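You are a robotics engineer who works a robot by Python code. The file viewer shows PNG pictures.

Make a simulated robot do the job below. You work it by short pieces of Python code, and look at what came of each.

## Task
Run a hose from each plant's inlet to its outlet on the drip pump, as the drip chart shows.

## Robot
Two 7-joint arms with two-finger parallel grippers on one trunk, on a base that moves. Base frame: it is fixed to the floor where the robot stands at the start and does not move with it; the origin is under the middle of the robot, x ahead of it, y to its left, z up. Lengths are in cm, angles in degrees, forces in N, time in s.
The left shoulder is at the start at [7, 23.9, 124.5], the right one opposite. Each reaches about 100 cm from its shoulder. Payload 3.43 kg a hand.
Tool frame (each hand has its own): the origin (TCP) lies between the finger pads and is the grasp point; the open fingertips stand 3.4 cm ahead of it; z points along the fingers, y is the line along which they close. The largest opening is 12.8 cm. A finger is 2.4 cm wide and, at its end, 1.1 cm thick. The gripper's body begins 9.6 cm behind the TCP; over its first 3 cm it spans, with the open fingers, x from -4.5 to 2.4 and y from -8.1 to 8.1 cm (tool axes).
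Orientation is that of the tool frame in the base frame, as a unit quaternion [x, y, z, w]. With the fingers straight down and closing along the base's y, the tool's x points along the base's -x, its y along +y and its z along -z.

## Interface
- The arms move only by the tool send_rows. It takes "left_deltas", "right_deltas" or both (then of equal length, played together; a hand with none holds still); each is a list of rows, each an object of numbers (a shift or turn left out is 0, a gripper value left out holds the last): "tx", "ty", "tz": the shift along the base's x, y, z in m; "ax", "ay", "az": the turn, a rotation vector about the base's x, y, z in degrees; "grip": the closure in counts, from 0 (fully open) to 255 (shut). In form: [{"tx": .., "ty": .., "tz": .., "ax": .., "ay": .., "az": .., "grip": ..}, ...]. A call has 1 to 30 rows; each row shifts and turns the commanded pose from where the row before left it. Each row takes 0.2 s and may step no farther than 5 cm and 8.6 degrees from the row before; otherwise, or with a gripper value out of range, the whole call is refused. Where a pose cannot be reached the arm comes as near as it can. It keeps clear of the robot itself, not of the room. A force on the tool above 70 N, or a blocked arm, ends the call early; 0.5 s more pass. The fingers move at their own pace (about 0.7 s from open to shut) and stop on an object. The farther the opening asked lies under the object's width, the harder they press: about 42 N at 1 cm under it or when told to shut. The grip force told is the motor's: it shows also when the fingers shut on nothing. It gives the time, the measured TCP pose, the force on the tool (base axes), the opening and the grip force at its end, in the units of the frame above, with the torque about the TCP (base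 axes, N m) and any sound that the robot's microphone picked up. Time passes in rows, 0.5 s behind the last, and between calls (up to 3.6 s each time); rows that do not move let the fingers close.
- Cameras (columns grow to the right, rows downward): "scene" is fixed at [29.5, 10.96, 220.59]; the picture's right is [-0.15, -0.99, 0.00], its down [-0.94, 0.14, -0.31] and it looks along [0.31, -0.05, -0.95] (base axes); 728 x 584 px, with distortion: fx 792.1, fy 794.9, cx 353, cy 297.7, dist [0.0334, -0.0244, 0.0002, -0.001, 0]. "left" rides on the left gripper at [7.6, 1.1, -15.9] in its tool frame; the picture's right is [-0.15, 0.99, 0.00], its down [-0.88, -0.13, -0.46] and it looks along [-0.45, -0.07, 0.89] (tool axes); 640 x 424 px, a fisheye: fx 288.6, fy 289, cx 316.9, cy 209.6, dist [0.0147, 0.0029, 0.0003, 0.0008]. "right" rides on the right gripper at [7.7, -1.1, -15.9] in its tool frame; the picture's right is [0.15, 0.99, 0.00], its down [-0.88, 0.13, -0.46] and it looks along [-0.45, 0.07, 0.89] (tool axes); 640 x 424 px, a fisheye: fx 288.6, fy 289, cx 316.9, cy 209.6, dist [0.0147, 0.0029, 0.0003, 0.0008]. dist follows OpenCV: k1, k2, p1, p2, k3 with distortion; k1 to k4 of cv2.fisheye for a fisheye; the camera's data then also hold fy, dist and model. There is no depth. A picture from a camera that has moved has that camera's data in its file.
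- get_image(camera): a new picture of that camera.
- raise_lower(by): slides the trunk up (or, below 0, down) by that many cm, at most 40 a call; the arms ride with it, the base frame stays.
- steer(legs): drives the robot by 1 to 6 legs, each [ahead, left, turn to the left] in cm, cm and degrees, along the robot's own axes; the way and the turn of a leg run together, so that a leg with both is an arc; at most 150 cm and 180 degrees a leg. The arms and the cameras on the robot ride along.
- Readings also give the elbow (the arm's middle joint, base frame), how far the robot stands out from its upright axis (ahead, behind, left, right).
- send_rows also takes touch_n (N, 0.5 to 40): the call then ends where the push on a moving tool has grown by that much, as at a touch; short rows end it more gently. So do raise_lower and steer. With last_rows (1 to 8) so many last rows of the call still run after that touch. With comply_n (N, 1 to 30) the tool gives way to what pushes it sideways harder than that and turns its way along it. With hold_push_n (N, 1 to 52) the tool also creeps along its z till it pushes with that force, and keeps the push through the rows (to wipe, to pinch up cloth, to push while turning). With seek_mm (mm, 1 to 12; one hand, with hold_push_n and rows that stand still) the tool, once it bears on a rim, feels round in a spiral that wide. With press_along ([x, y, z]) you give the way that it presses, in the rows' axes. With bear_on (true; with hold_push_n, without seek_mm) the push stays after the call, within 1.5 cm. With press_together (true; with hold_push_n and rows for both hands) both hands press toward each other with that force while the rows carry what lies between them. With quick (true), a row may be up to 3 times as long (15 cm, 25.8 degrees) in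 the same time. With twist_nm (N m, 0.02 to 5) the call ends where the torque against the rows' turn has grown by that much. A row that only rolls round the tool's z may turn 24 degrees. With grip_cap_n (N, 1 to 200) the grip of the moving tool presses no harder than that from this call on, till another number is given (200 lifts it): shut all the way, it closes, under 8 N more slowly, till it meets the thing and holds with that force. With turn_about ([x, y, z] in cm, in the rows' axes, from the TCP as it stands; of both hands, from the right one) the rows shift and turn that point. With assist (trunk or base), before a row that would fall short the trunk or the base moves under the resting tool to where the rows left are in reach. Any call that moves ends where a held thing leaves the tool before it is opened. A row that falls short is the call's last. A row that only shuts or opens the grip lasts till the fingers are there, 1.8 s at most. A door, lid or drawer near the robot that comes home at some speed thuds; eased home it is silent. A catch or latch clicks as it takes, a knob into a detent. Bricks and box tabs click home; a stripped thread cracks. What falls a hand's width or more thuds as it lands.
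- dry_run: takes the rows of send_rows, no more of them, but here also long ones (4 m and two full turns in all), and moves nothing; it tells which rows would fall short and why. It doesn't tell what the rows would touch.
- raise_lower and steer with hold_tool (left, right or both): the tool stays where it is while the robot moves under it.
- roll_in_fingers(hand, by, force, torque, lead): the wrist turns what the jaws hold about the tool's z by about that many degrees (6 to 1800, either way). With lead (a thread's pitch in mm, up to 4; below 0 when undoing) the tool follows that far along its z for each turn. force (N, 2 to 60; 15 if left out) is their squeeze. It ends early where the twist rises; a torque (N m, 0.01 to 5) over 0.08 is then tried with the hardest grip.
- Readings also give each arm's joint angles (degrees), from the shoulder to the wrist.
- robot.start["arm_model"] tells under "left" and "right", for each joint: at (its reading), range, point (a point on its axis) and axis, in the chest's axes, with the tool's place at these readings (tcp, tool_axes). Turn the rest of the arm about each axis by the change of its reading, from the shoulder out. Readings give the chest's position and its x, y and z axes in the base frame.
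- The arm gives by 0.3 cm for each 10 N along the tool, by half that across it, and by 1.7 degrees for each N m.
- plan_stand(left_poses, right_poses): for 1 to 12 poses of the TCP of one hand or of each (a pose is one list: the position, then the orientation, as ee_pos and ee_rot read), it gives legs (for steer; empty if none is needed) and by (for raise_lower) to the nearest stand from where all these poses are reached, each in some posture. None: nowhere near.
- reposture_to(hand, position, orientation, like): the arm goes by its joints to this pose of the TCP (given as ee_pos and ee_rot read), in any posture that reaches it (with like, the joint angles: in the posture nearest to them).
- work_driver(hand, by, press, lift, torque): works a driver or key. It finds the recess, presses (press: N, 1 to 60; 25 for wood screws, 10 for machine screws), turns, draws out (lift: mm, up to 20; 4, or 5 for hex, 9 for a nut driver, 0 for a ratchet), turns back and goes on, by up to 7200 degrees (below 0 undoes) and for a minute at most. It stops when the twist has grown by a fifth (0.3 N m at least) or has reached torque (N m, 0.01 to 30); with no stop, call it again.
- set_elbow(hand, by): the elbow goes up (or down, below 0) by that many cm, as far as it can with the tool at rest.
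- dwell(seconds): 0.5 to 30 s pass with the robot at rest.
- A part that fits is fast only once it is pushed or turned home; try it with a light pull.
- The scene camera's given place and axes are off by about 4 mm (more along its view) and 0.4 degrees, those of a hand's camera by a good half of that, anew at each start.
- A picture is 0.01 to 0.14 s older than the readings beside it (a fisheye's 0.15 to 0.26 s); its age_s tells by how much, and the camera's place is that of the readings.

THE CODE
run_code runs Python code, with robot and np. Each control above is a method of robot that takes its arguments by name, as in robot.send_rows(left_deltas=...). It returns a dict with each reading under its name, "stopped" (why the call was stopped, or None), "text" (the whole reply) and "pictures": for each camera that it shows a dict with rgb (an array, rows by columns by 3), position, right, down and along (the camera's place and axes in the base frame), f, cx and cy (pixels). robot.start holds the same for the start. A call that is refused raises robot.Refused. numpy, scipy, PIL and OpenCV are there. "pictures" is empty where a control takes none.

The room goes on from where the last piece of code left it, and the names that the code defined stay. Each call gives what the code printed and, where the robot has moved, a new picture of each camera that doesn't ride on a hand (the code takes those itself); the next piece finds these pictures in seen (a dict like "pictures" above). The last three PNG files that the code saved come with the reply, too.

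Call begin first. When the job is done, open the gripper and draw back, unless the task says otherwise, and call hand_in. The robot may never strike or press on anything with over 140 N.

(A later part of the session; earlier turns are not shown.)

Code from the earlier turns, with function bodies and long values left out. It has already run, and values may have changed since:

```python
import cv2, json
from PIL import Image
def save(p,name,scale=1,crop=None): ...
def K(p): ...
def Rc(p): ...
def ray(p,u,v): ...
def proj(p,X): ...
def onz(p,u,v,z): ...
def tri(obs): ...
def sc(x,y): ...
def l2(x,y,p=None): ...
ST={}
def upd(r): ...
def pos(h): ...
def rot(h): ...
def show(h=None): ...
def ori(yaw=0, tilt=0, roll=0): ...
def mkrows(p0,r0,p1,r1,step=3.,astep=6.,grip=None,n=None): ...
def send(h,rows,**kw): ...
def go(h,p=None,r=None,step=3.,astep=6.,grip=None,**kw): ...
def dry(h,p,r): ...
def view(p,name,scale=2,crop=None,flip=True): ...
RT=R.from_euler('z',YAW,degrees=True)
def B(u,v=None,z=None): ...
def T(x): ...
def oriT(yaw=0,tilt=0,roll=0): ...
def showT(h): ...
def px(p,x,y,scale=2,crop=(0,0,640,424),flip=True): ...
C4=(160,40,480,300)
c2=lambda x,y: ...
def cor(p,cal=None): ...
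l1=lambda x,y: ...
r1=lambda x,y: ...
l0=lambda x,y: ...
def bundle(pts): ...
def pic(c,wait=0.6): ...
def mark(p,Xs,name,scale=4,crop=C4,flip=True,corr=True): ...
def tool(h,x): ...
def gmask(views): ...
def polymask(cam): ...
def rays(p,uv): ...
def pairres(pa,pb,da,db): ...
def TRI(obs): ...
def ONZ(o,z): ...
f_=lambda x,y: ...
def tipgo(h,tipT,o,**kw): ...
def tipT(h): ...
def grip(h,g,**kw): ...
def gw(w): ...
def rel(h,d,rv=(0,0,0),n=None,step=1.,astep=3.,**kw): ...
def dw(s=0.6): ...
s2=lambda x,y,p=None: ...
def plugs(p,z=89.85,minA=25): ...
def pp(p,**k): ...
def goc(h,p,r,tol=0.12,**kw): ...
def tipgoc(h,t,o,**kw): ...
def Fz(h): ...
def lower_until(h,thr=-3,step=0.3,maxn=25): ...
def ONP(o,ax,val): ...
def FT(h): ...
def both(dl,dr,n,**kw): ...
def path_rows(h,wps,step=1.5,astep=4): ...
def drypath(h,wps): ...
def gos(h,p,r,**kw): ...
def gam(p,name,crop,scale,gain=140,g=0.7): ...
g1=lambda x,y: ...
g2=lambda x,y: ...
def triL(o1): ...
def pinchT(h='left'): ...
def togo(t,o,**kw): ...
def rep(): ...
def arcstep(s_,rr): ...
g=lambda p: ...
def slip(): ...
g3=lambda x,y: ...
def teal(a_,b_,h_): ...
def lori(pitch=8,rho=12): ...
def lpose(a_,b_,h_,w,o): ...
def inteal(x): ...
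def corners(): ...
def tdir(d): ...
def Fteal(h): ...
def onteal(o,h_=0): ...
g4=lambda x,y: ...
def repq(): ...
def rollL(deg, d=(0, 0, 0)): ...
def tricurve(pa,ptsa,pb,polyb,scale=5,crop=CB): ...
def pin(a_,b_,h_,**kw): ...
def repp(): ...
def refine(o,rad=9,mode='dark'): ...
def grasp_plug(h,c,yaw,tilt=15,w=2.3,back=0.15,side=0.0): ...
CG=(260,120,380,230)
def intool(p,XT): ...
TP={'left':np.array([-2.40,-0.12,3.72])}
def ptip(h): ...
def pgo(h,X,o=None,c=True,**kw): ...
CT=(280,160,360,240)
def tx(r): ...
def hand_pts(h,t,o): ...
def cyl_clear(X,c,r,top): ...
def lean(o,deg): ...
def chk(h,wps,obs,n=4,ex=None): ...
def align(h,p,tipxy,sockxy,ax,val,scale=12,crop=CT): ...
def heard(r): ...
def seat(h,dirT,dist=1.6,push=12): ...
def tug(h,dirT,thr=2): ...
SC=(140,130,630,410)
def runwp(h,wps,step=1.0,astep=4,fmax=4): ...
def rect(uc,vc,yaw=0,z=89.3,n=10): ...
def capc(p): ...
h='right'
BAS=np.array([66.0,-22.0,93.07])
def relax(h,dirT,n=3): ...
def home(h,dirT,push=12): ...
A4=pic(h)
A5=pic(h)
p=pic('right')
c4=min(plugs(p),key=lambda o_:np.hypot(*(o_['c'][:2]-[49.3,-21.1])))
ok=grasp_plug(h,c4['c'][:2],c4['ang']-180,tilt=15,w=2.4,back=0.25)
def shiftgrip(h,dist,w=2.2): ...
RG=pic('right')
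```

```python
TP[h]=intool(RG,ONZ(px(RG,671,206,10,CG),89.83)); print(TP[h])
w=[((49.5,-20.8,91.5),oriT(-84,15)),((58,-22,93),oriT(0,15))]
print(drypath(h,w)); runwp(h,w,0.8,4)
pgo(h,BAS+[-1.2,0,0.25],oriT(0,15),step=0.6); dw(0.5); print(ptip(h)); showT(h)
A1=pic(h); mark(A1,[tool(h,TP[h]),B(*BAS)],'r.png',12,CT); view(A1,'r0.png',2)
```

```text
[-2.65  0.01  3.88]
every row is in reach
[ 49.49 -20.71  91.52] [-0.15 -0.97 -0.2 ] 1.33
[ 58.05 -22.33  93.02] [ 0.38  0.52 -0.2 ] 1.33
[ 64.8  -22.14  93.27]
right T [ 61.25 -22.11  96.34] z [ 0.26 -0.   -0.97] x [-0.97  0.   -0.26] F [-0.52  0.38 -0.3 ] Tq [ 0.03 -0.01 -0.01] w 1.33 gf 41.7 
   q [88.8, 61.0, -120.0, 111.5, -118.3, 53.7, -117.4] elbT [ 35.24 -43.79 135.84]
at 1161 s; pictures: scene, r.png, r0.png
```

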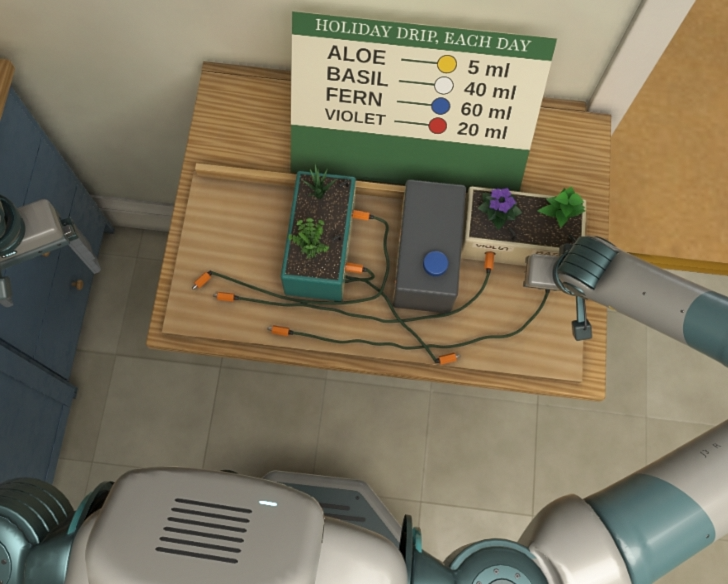

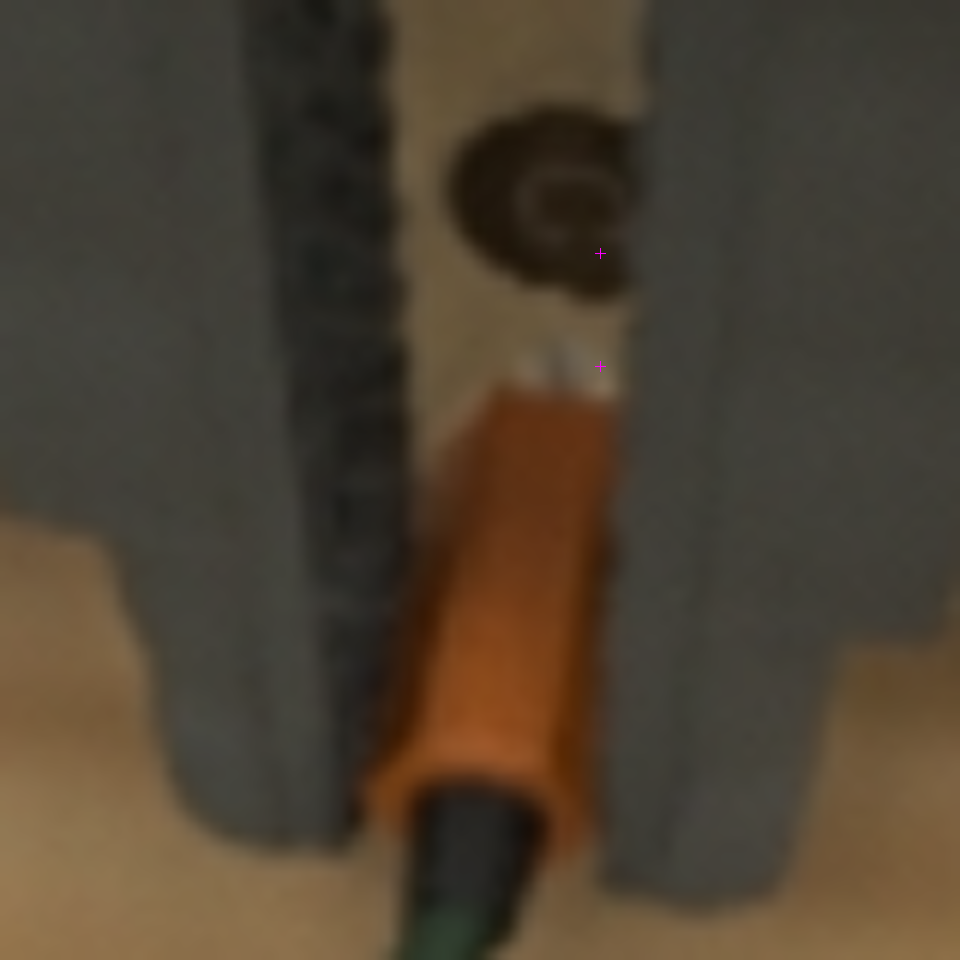

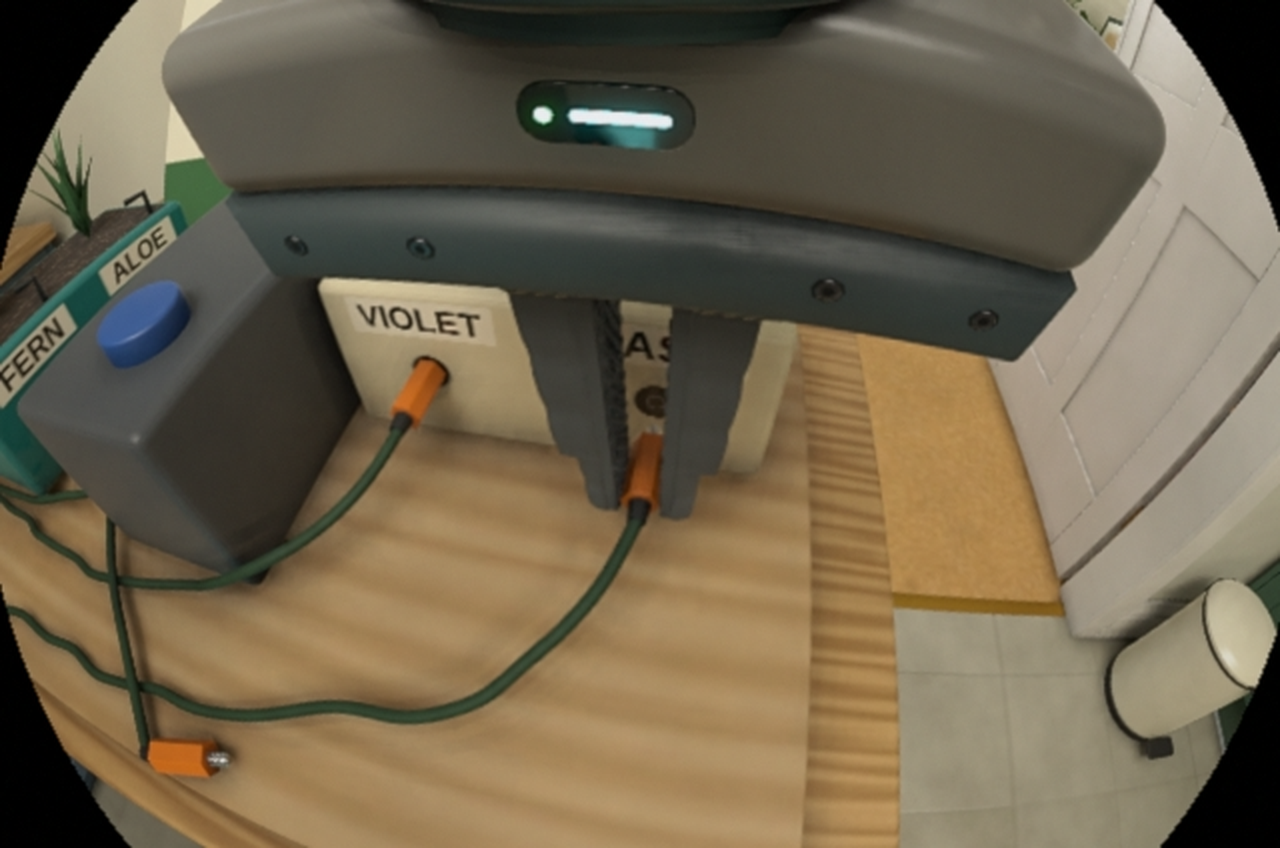

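```python
d=align(h,A1,(560,366),(572,205),0,66.2)
rel(h,(0.3,d[1],0.1),n=2); dw(0.5); print(ptip(h))
seat(h,(1,0,0),dist=1.9)
A4=pic(h); mark(A4,[tool(h,TP[h])],'r.png',12,CT)
```

```text
tip [ 64.76 -21.87  93.27] sock [ 66.2  -21.76  93.3 ] d [1.44 0.11 0.03]
[ 65.15 -21.8   93.44]
stopped: stopped in row 12 (right hand): the force on the tool changed by as much as was asked; the commanded pose now lies on the row's line, as far along as the tool got
touch [ 66.45 -21.93  93.42] []
time_s: 1168.2
the right tool went since the first touch: [0.7, -0.16, 0.07]
heard: snap
stopped in row 5 (right hand): it sank and bears again, or is held from two sides; the commanded pose is now the measured one
[ 67.08 -22.11  93.34] [-3.57  0.18  2.9 ]
at 1169 s; pictures: scene, r.png
```

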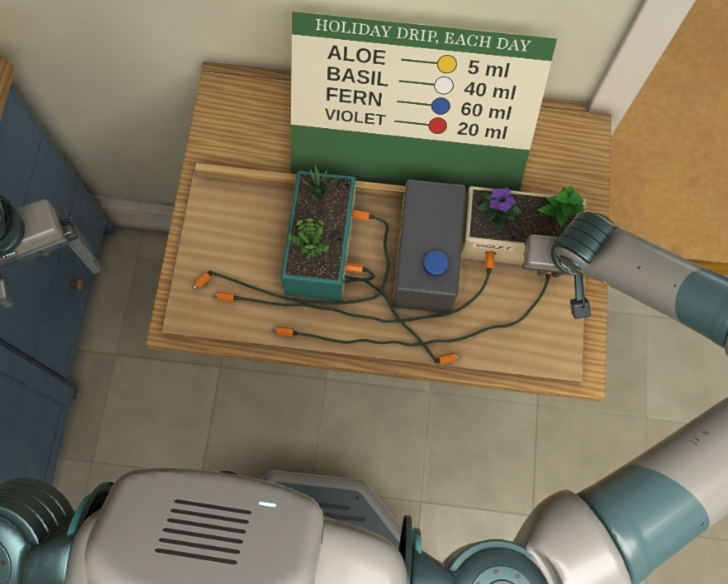

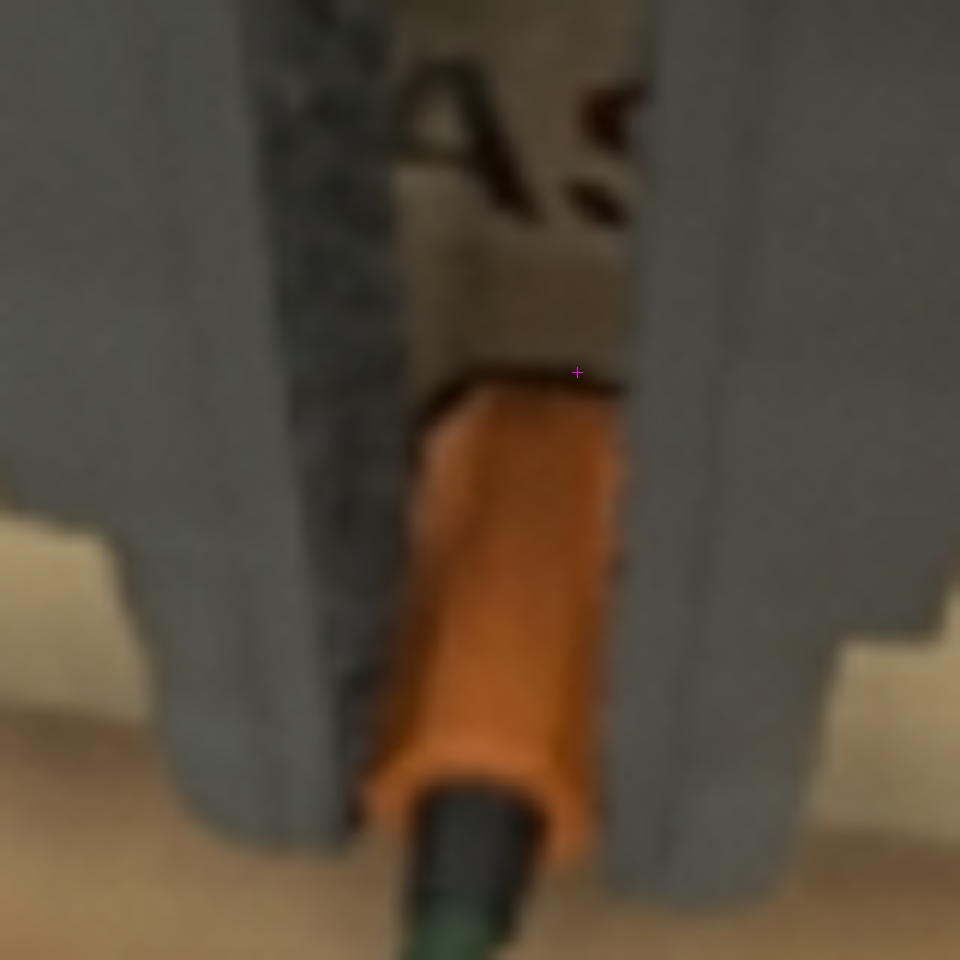

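```python
relax(h,(1,0,0)); tug(h,(1,0,0))
grip(h,gw(3.0)); dw(0.5)
rel(h,(-1,0,2.8),step=0.6); 
TP3=np.array([-2.13,0.27,3.66]); o=oriT(0,15); Pv=B(66.94-0.6,-11.65,93.38)-o.apply(TP3)
go(h,Pv+RT.apply([-0.5,0,3]),o,step=1.0); dw(0.5); goc(h,Pv,o,step=0.5,touch_n=3); dw(0.5)
p=pic(h); view(p,'r0.png',10,CG)
print(tipT(h),FT(h))
```

```text
relaxed [-2.57 -0.07 -0.4 ]
  tug moved 0.00 pull -1.3 []
  tug moved 0.01 pull 2.9 []
[ 64.41 -11.96  93.06] [-0.19 -0.05 -0.4 ]
at 1183 s; pictures: scene, r0.png
```

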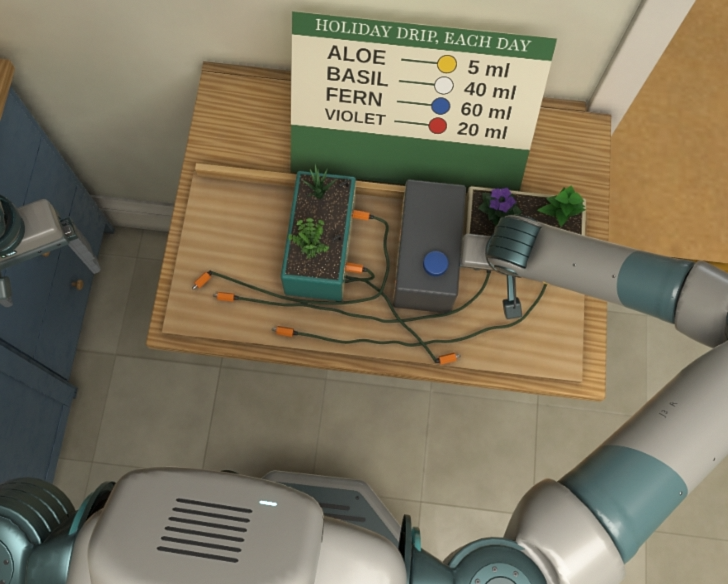

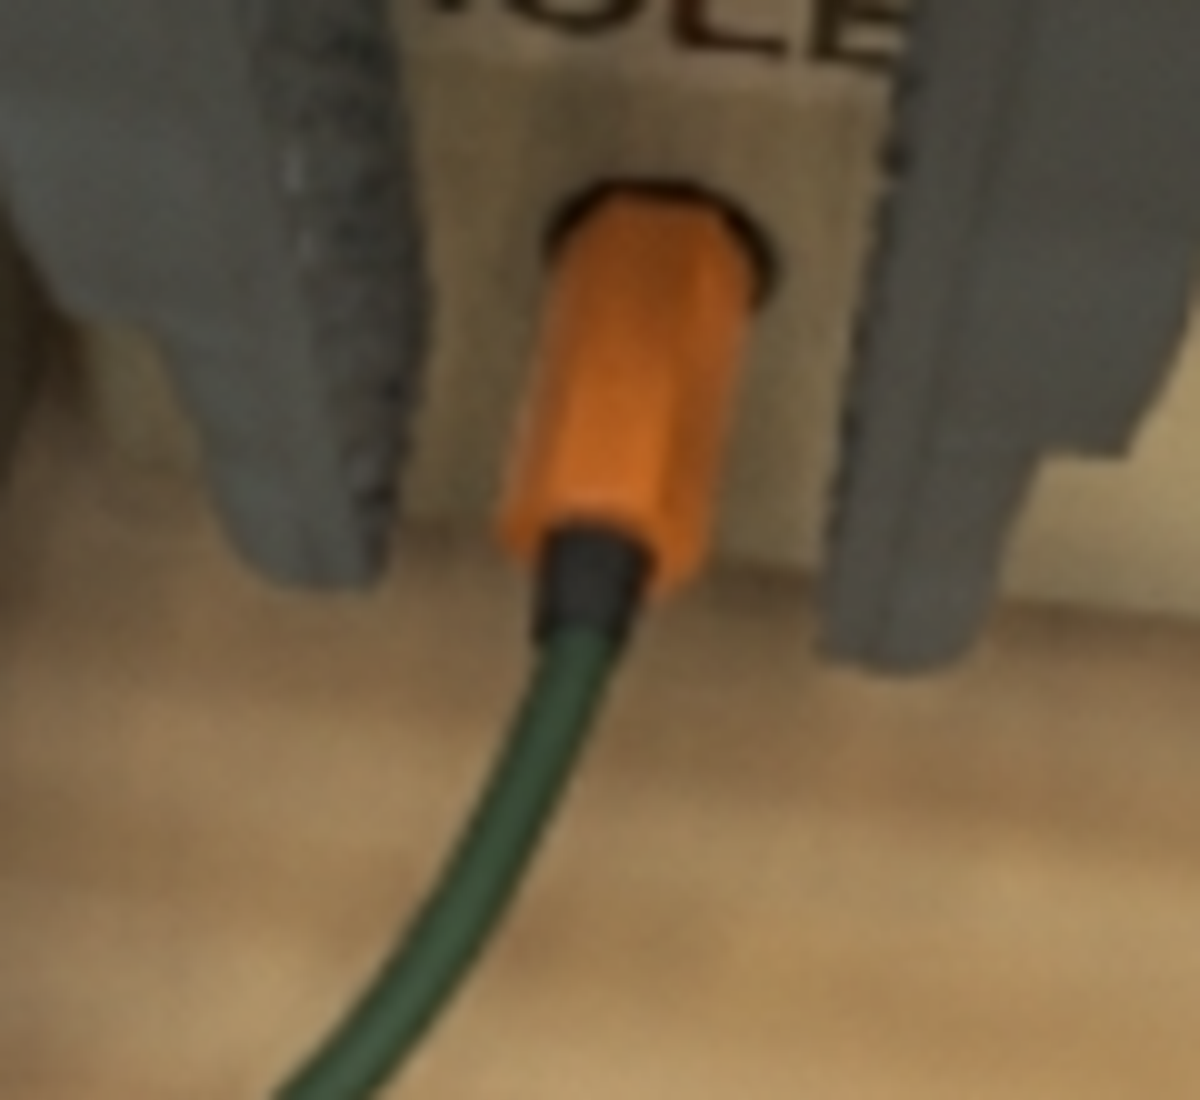

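```python
grip(h,gw(1.8)); grip(h,255); relax(h,(1,0,0)); t0=tipT(h).copy(); pa=pic(h)
home(h,(1,0,0)); print('went',tipT(h)-t0); pb=pic(h)
rel(h,(-0.25,0,0),n=2); dw(0.5); print(FT(h))
grip(h,gw(3.0)); dw(0.5)
rel(h,(-1,0,2.5),step=0.6); rel(h,(-5,0,2),step=1)
A5=pic(h); view(A5,'r1.png',4,C4)
Image.fromarray(np.hstack([cv2.resize(x['rgb'][180:240,290:350][::-1,::-1],None,fx=10,fy=10,interpolation=cv2.INTER_CUBIC) for x in (pa,pb)])).save('r0.png')
tipgo(h,(48,-7,96),oriT(-75,0),step=1.5,astep=5,grip=gw(4)); dw(0.5); showT(h)
p=pic('right'); pp(p); view(p,'r.png',2)
```

```text
relaxed [-0.12 -0.34  0.  ]
time_s: 1187.8
[ 66.95 -12.04  93.21] [-12.1   -0.03   1.7 ]
[ 66.95 -12.04  93.22] [-13.04  -0.8    2.3 ]
went [-0.02  0.02 -0.12]
[-6.65 -1.06  1.1 ]
right T [47.92 -6.95 99.46] z [-0.  0. -1.] x [-0.27  0.96  0.  ] F [-0.3  -0.81 -0.7 ] Tq [ 0.    0.   -0.03] w 4.03 gf 0.1 
   q [78.8, 50.9, -105.5, 130.2, -111.5, 76.5, -22.4] elbT [ 40.45 -39.03 132.18] 
{'c': array([63.82, 12.97, 89.85]), 'ang': np.float64(72.6), 'size': array([3.52, 2.04]), 'A': 427, 'px': array([537.82,  58.13])}
{'c': array([75.19, 12.55, 89.85]), 'ang': np.float64(75.0), 'size': array([3.49, 2.35]), 'A': 308, 'px': array([589.2 , 118.48])}
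{'c': array([48.  , -6.48, 89.85]), 'ang': np.float64(112.1), 'size': array([2.81, 1.18]), 'A': 381, 'px': array([318.25, 151.88])}
{'c': array([ 68.37, -13.82,  89.85]), 'ang': np.float64(168.6), 'size': array([3.54, 1.44]), 'A': 217, 'px': array([444.09, 274.92])}
at 1201 s; pictures: scene, r1.png, r0.png, r.png
```

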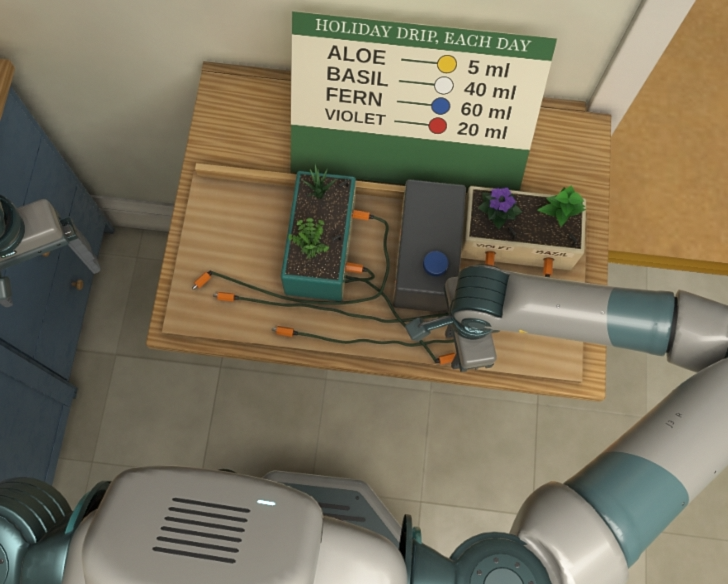

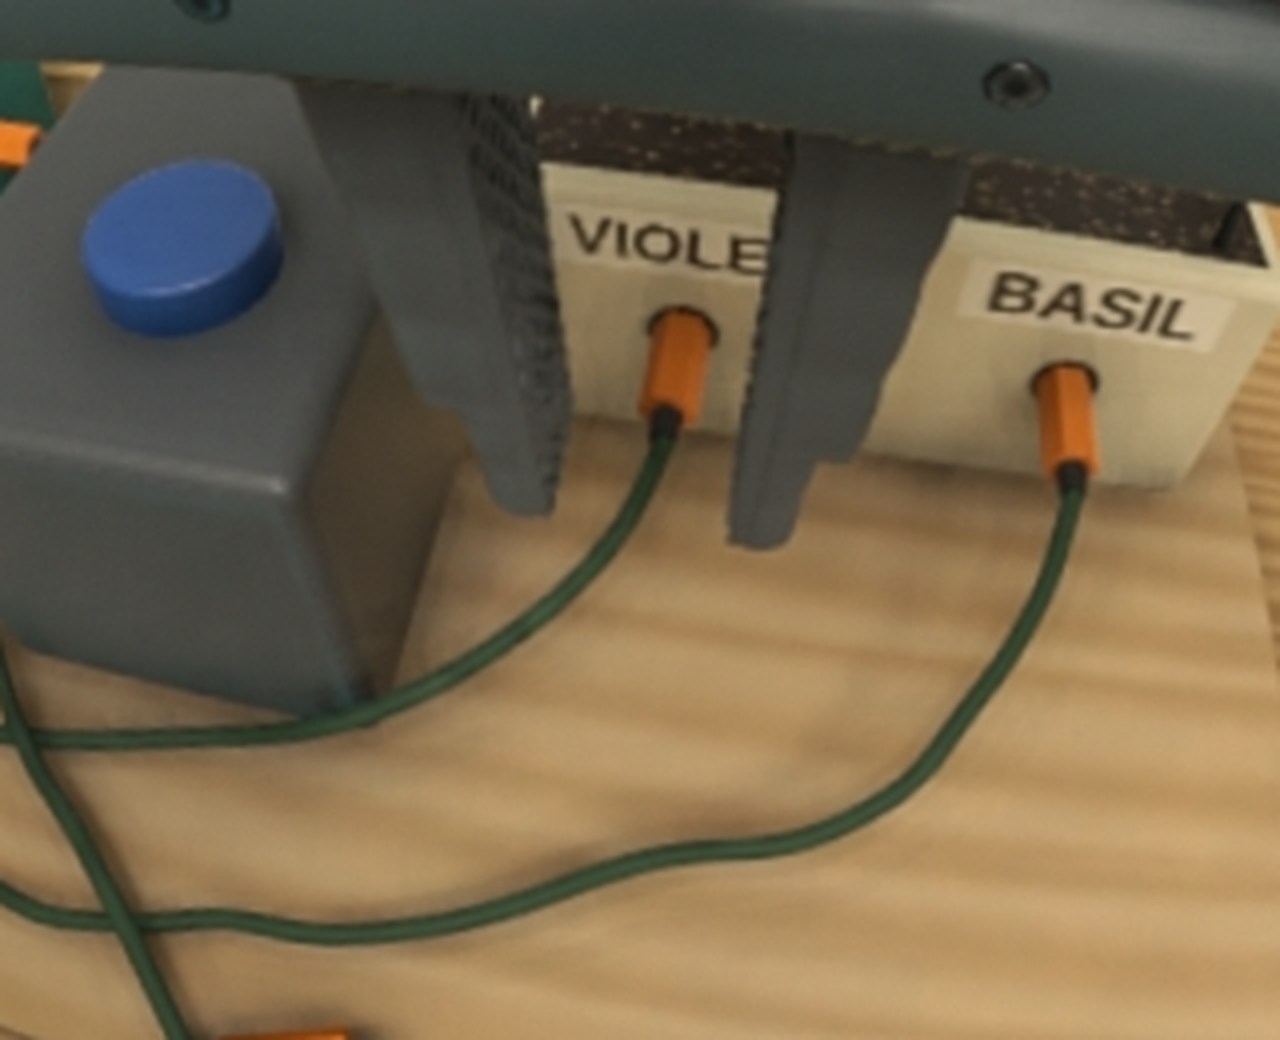

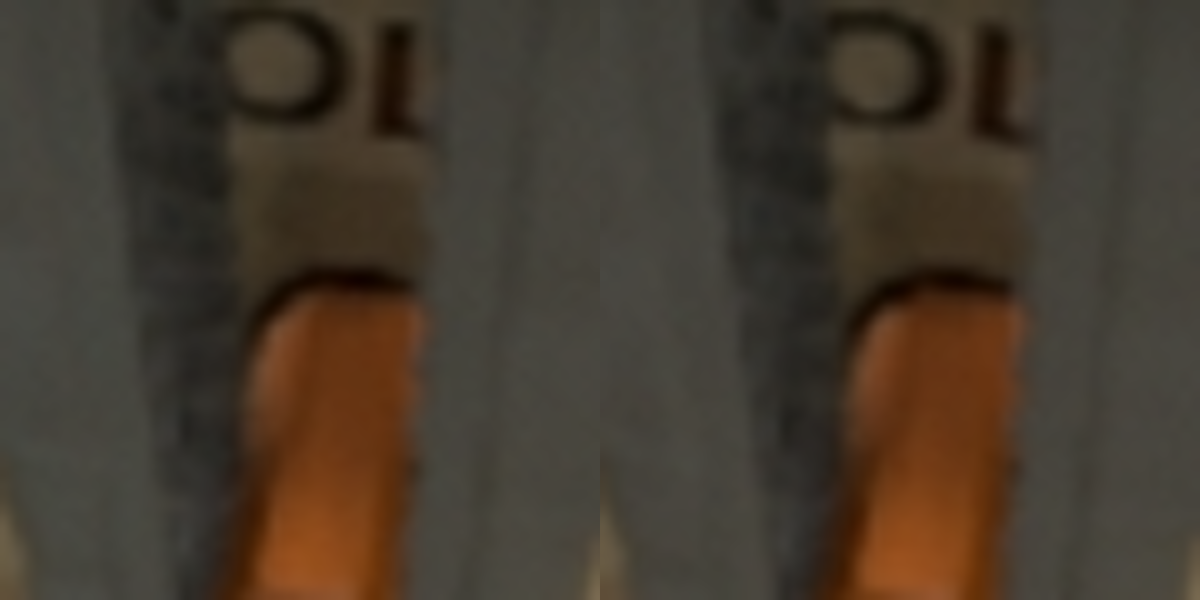

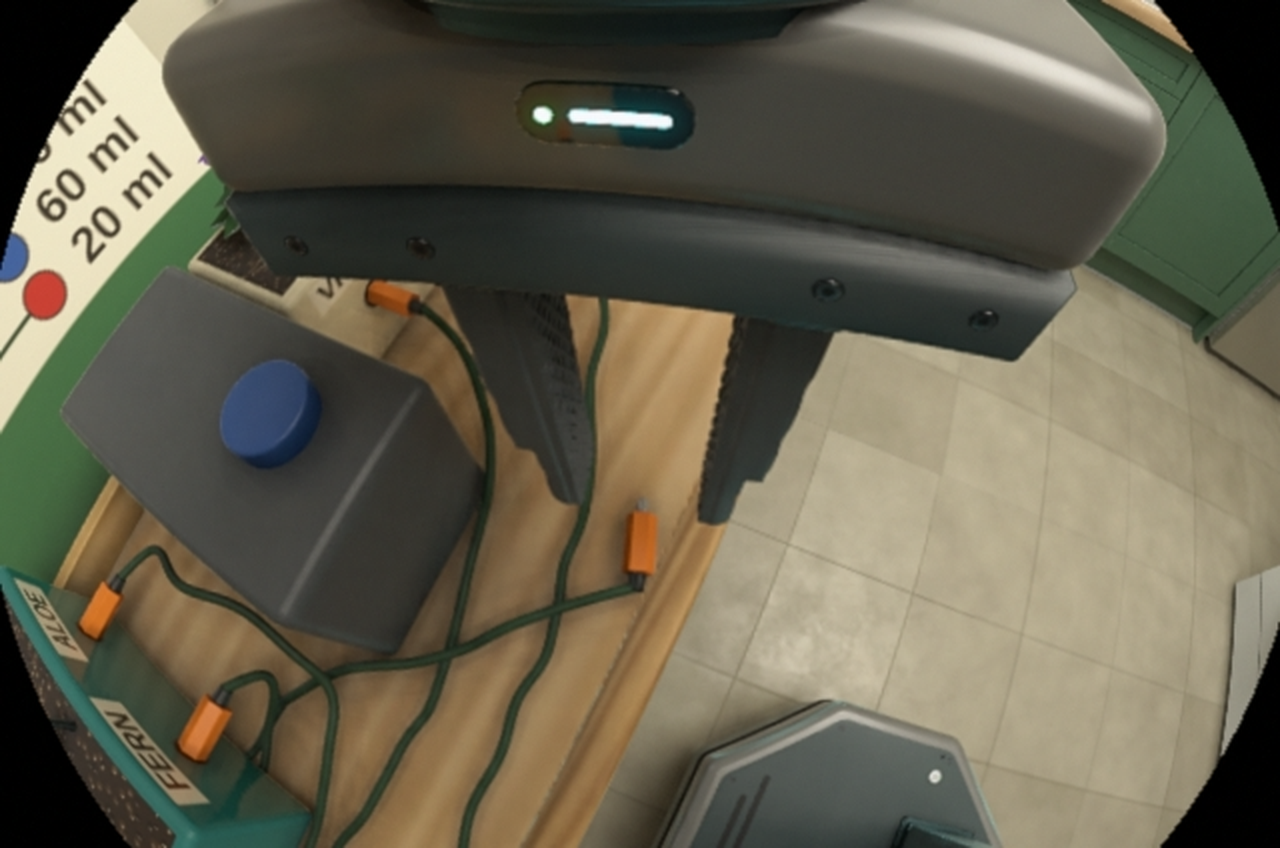

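```python
ok=grasp_plug(h,(48.0,-6.45),-68,tilt=0,w=2.4,back=0.35); print(ok)
RG=pic('right'); view(RG,'r.png',10,CG)
```

```text
at [47.82 -6.   89.46] want [47.87 -6.13] 89.33
w 1.33 F [0.29 1.22 1.8 ]
True
at 1207 s; pictures: scene, r.png
```

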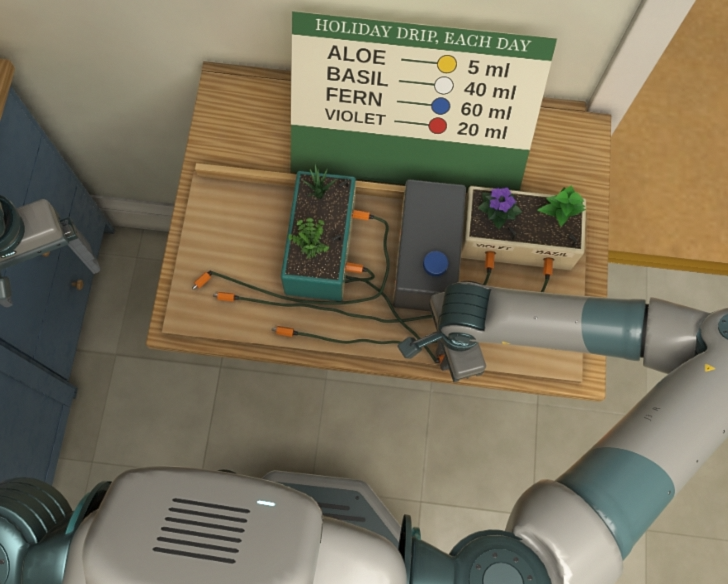

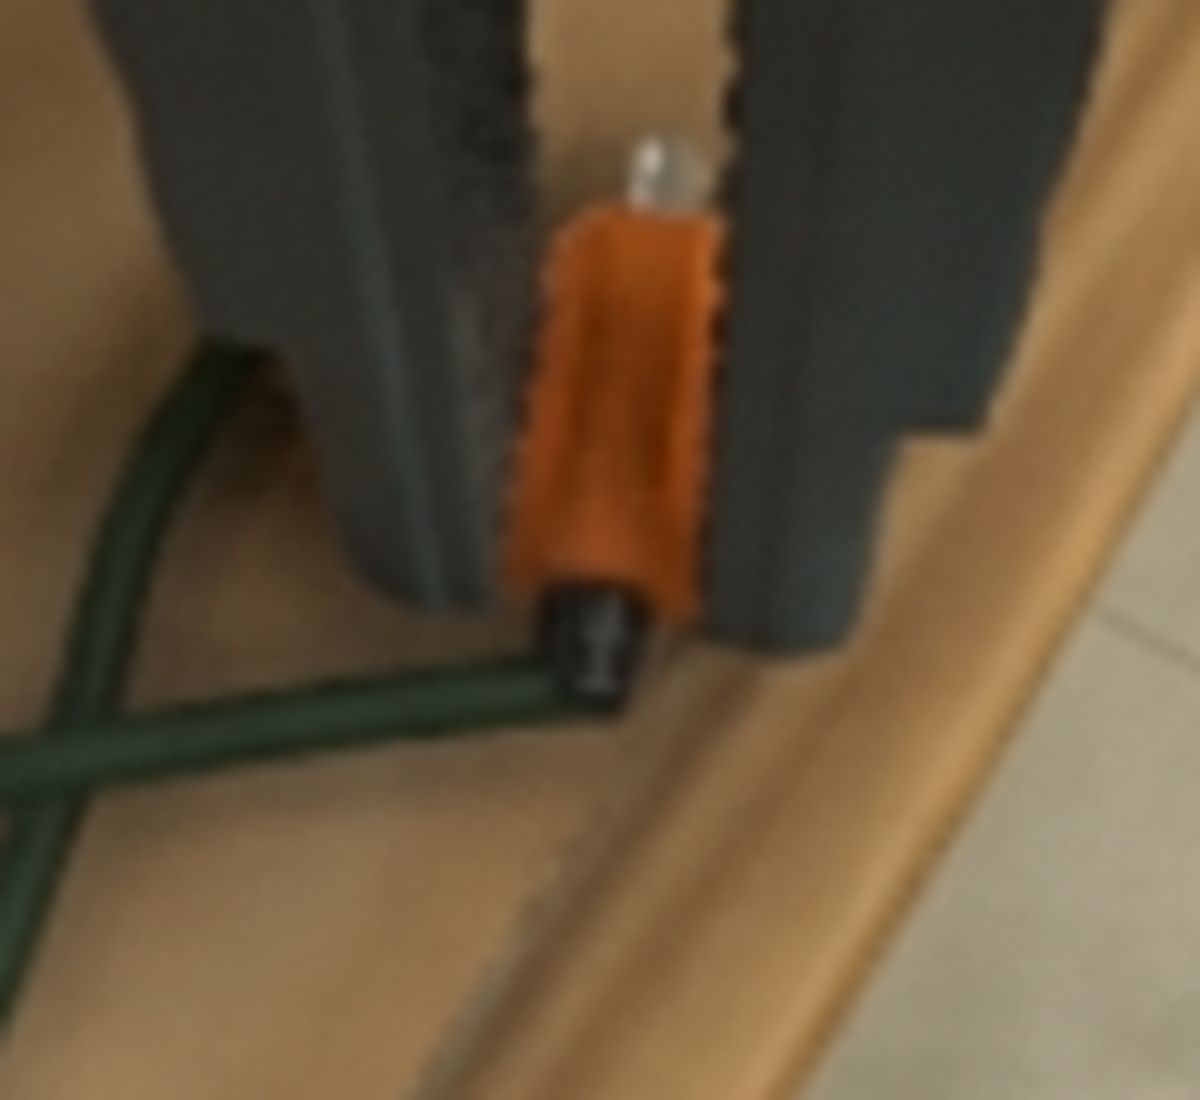

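```python
TP[h]=intool(RG,ONZ(px(RG,668,170,10,CG),89.83)); print(TP[h])
w=[((48,-4,93),oriT(-75,0)),((48,5,98),oriT(-90,0)),((54,7.5,99),oriT(-90,0)),((58.5,7.5,98),oriT(-90,0))]
print(drypath(h,w)); chk(h,w,[((61.2,18.1),3.5,109)],1); runwp(h,w,0.8,4); showT(h)
A1=pic(h); view(A1,'r0.png',2); view(A1,'r.png',5,(200,80,460,280))
s=pic('scene'); save(s,'s.png',3,SC)
```

```text
[-2.43  0.15  3.02]
every row is in reach
[48. -4. 93.] [np.float64(15.2)] tip [48.77 -6.31 93.38] 
[48.  5. 98.] [np.float64(8.6)] tip [48.15  2.57 98.38] 
[54.   7.5 99. ] [np.float64(5.6)] tip [54.15  5.07 99.38] 
[58.5  7.5 98. ] [np.float64(5.1)] tip [58.65  5.07 98.38] 
[48.09 -4.02 92.94] [-0.84 -0.33 -0.4 ] 1.33
[47.9   5.02 98.04] [-0.5   1.11 -0.7 ] 1.33
[54.16  7.6  98.94] [-0.08  0.29 -0.5 ] 1.33
[58.3   7.41 98.03] [-0.56  0.16  0.1 ] 1.33
right T [ 58.31   7.39 101.43] z [-0.    0.01 -1.  ] x [-0.    1.    0.01] F [-0.56  0.16  0.1 ] Tq [ 0.   -0.01 -0.02] w 1.33 gf 42.1 
   q [79.7, 28.5, -97.4, 108.9, -102.7, 81.1, -8.1] elbT [ 50.1  -25.27 130.86]
at 1219 s; pictures: scene, r0.png, r.png, s.png
```

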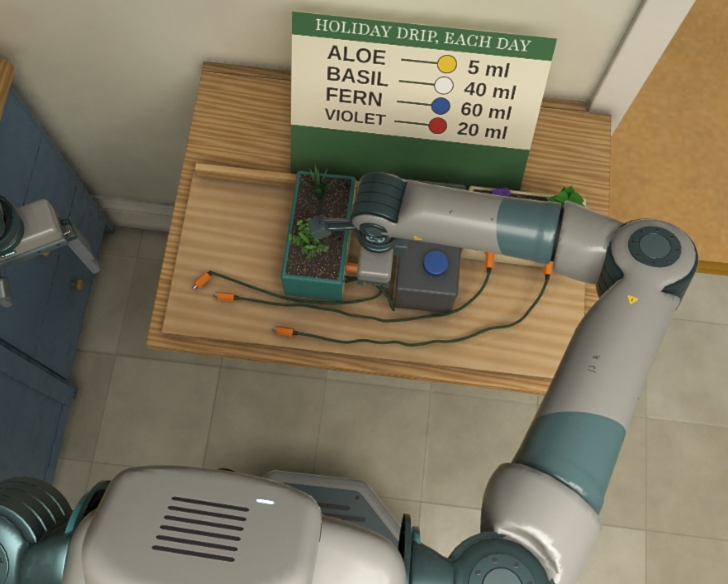

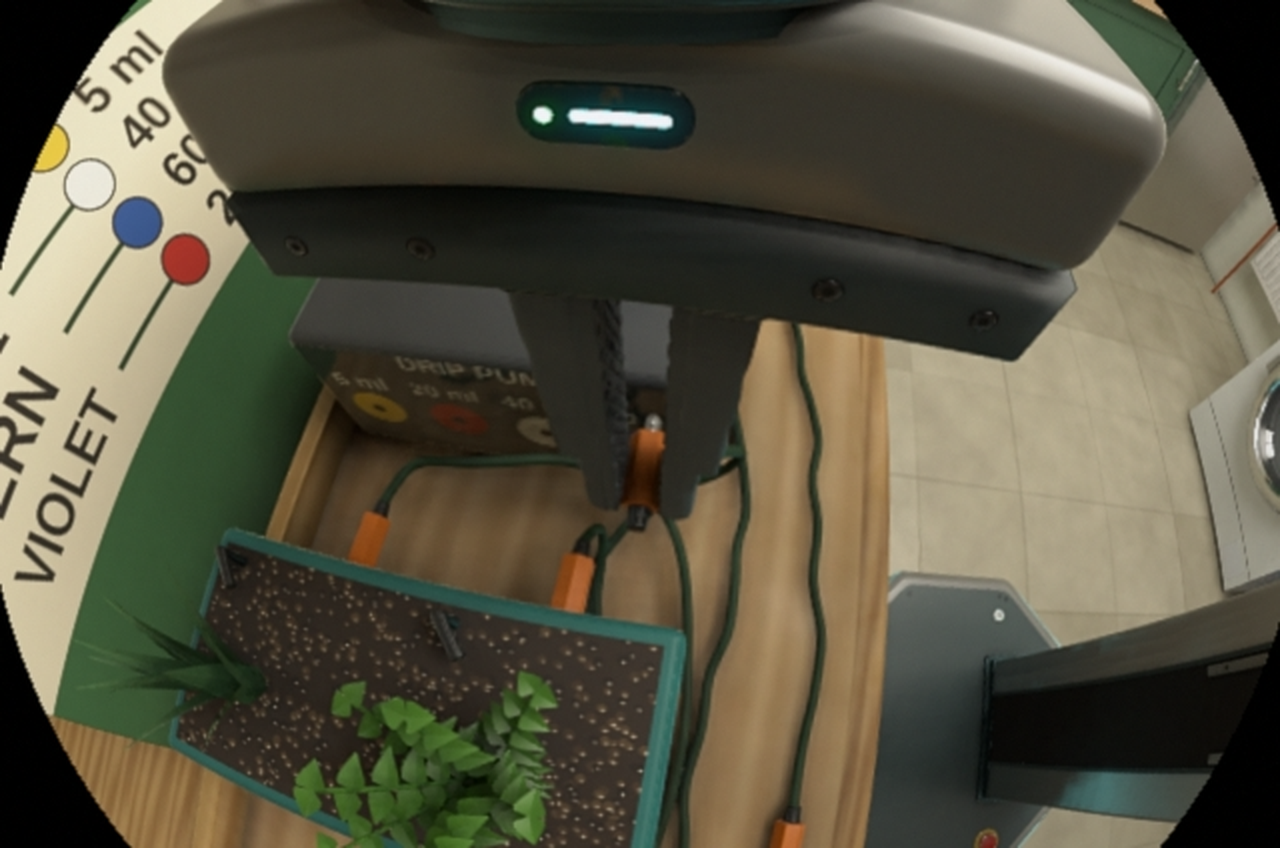

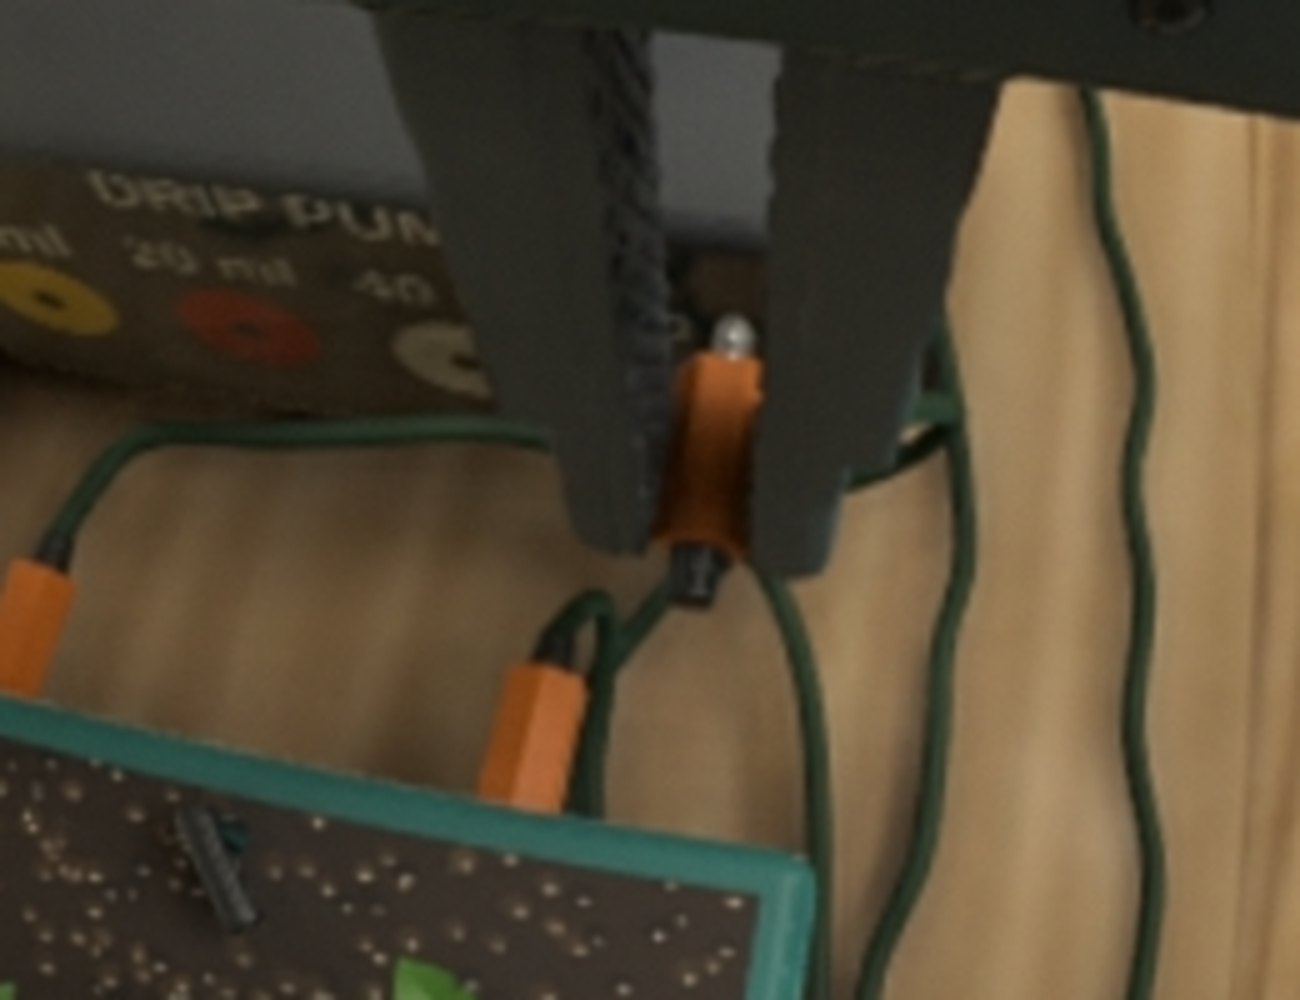

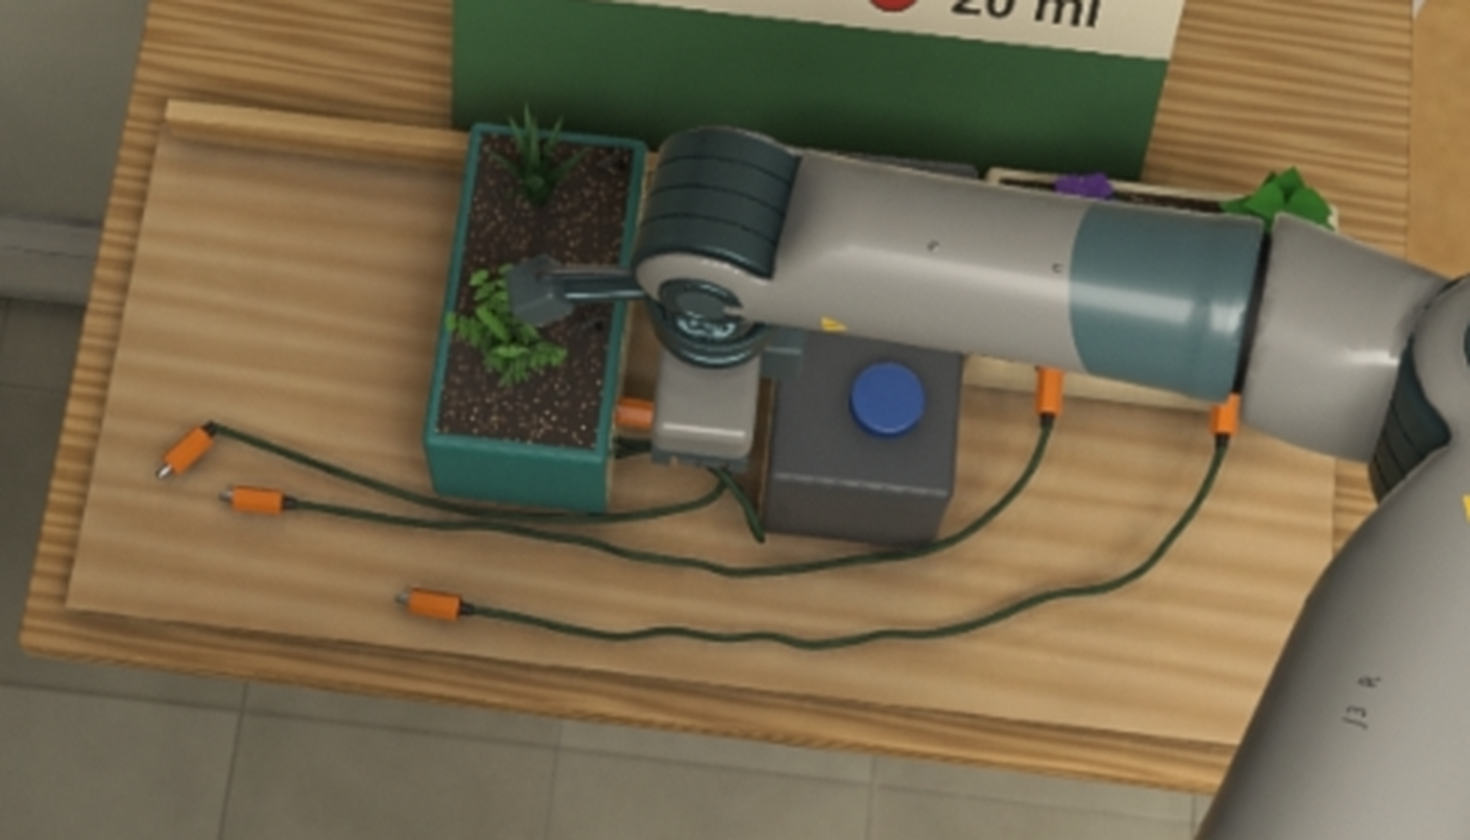

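```python
CR=(200,80,460,280)
for nm,xy in [('yellow',(47,298)),('red',(247,327)),('white',(466,360))]: print(nm,ONZ(px(A1,*xy,5,CR),93.2),ONP(px(A1,*xy,5,CR),1,3.6))
o=oriT(-90,0)
pgo(h,(58.9,5.0,95.3),o,step=0.5,touch_n=4); dw(0.5); print(ptip(h),FT(h))
pgo(h,(59.1,4.7,93.3),o,step=0.4,touch_n=4); dw(0.5); print(ptip(h),FT(h))
A1=pic(h); view(A1,'r0.png',5,CR); mark(A1,[tool(h,TP[h]),B(59.15,3.6,93.2)],'r.png',12,CT)
s=pic('scene'); save(s,'s.png',3,SC)
```

```text
yellow [73.02  3.62 93.2 ] [73.05  3.6  93.16]
red [68.35  3.6  93.2 ] [68.35  3.6  93.21]
white [63.78  3.61 93.2 ] [63.78  3.6  93.17]
[58.99  5.05 95.35] [-0.04 -0.63  0.  ]
[59.1   4.84 93.35] [ 0.15 -0.17  4.4 ]
at 1227 s; pictures: scene, r0.png, r.png, s.png
```

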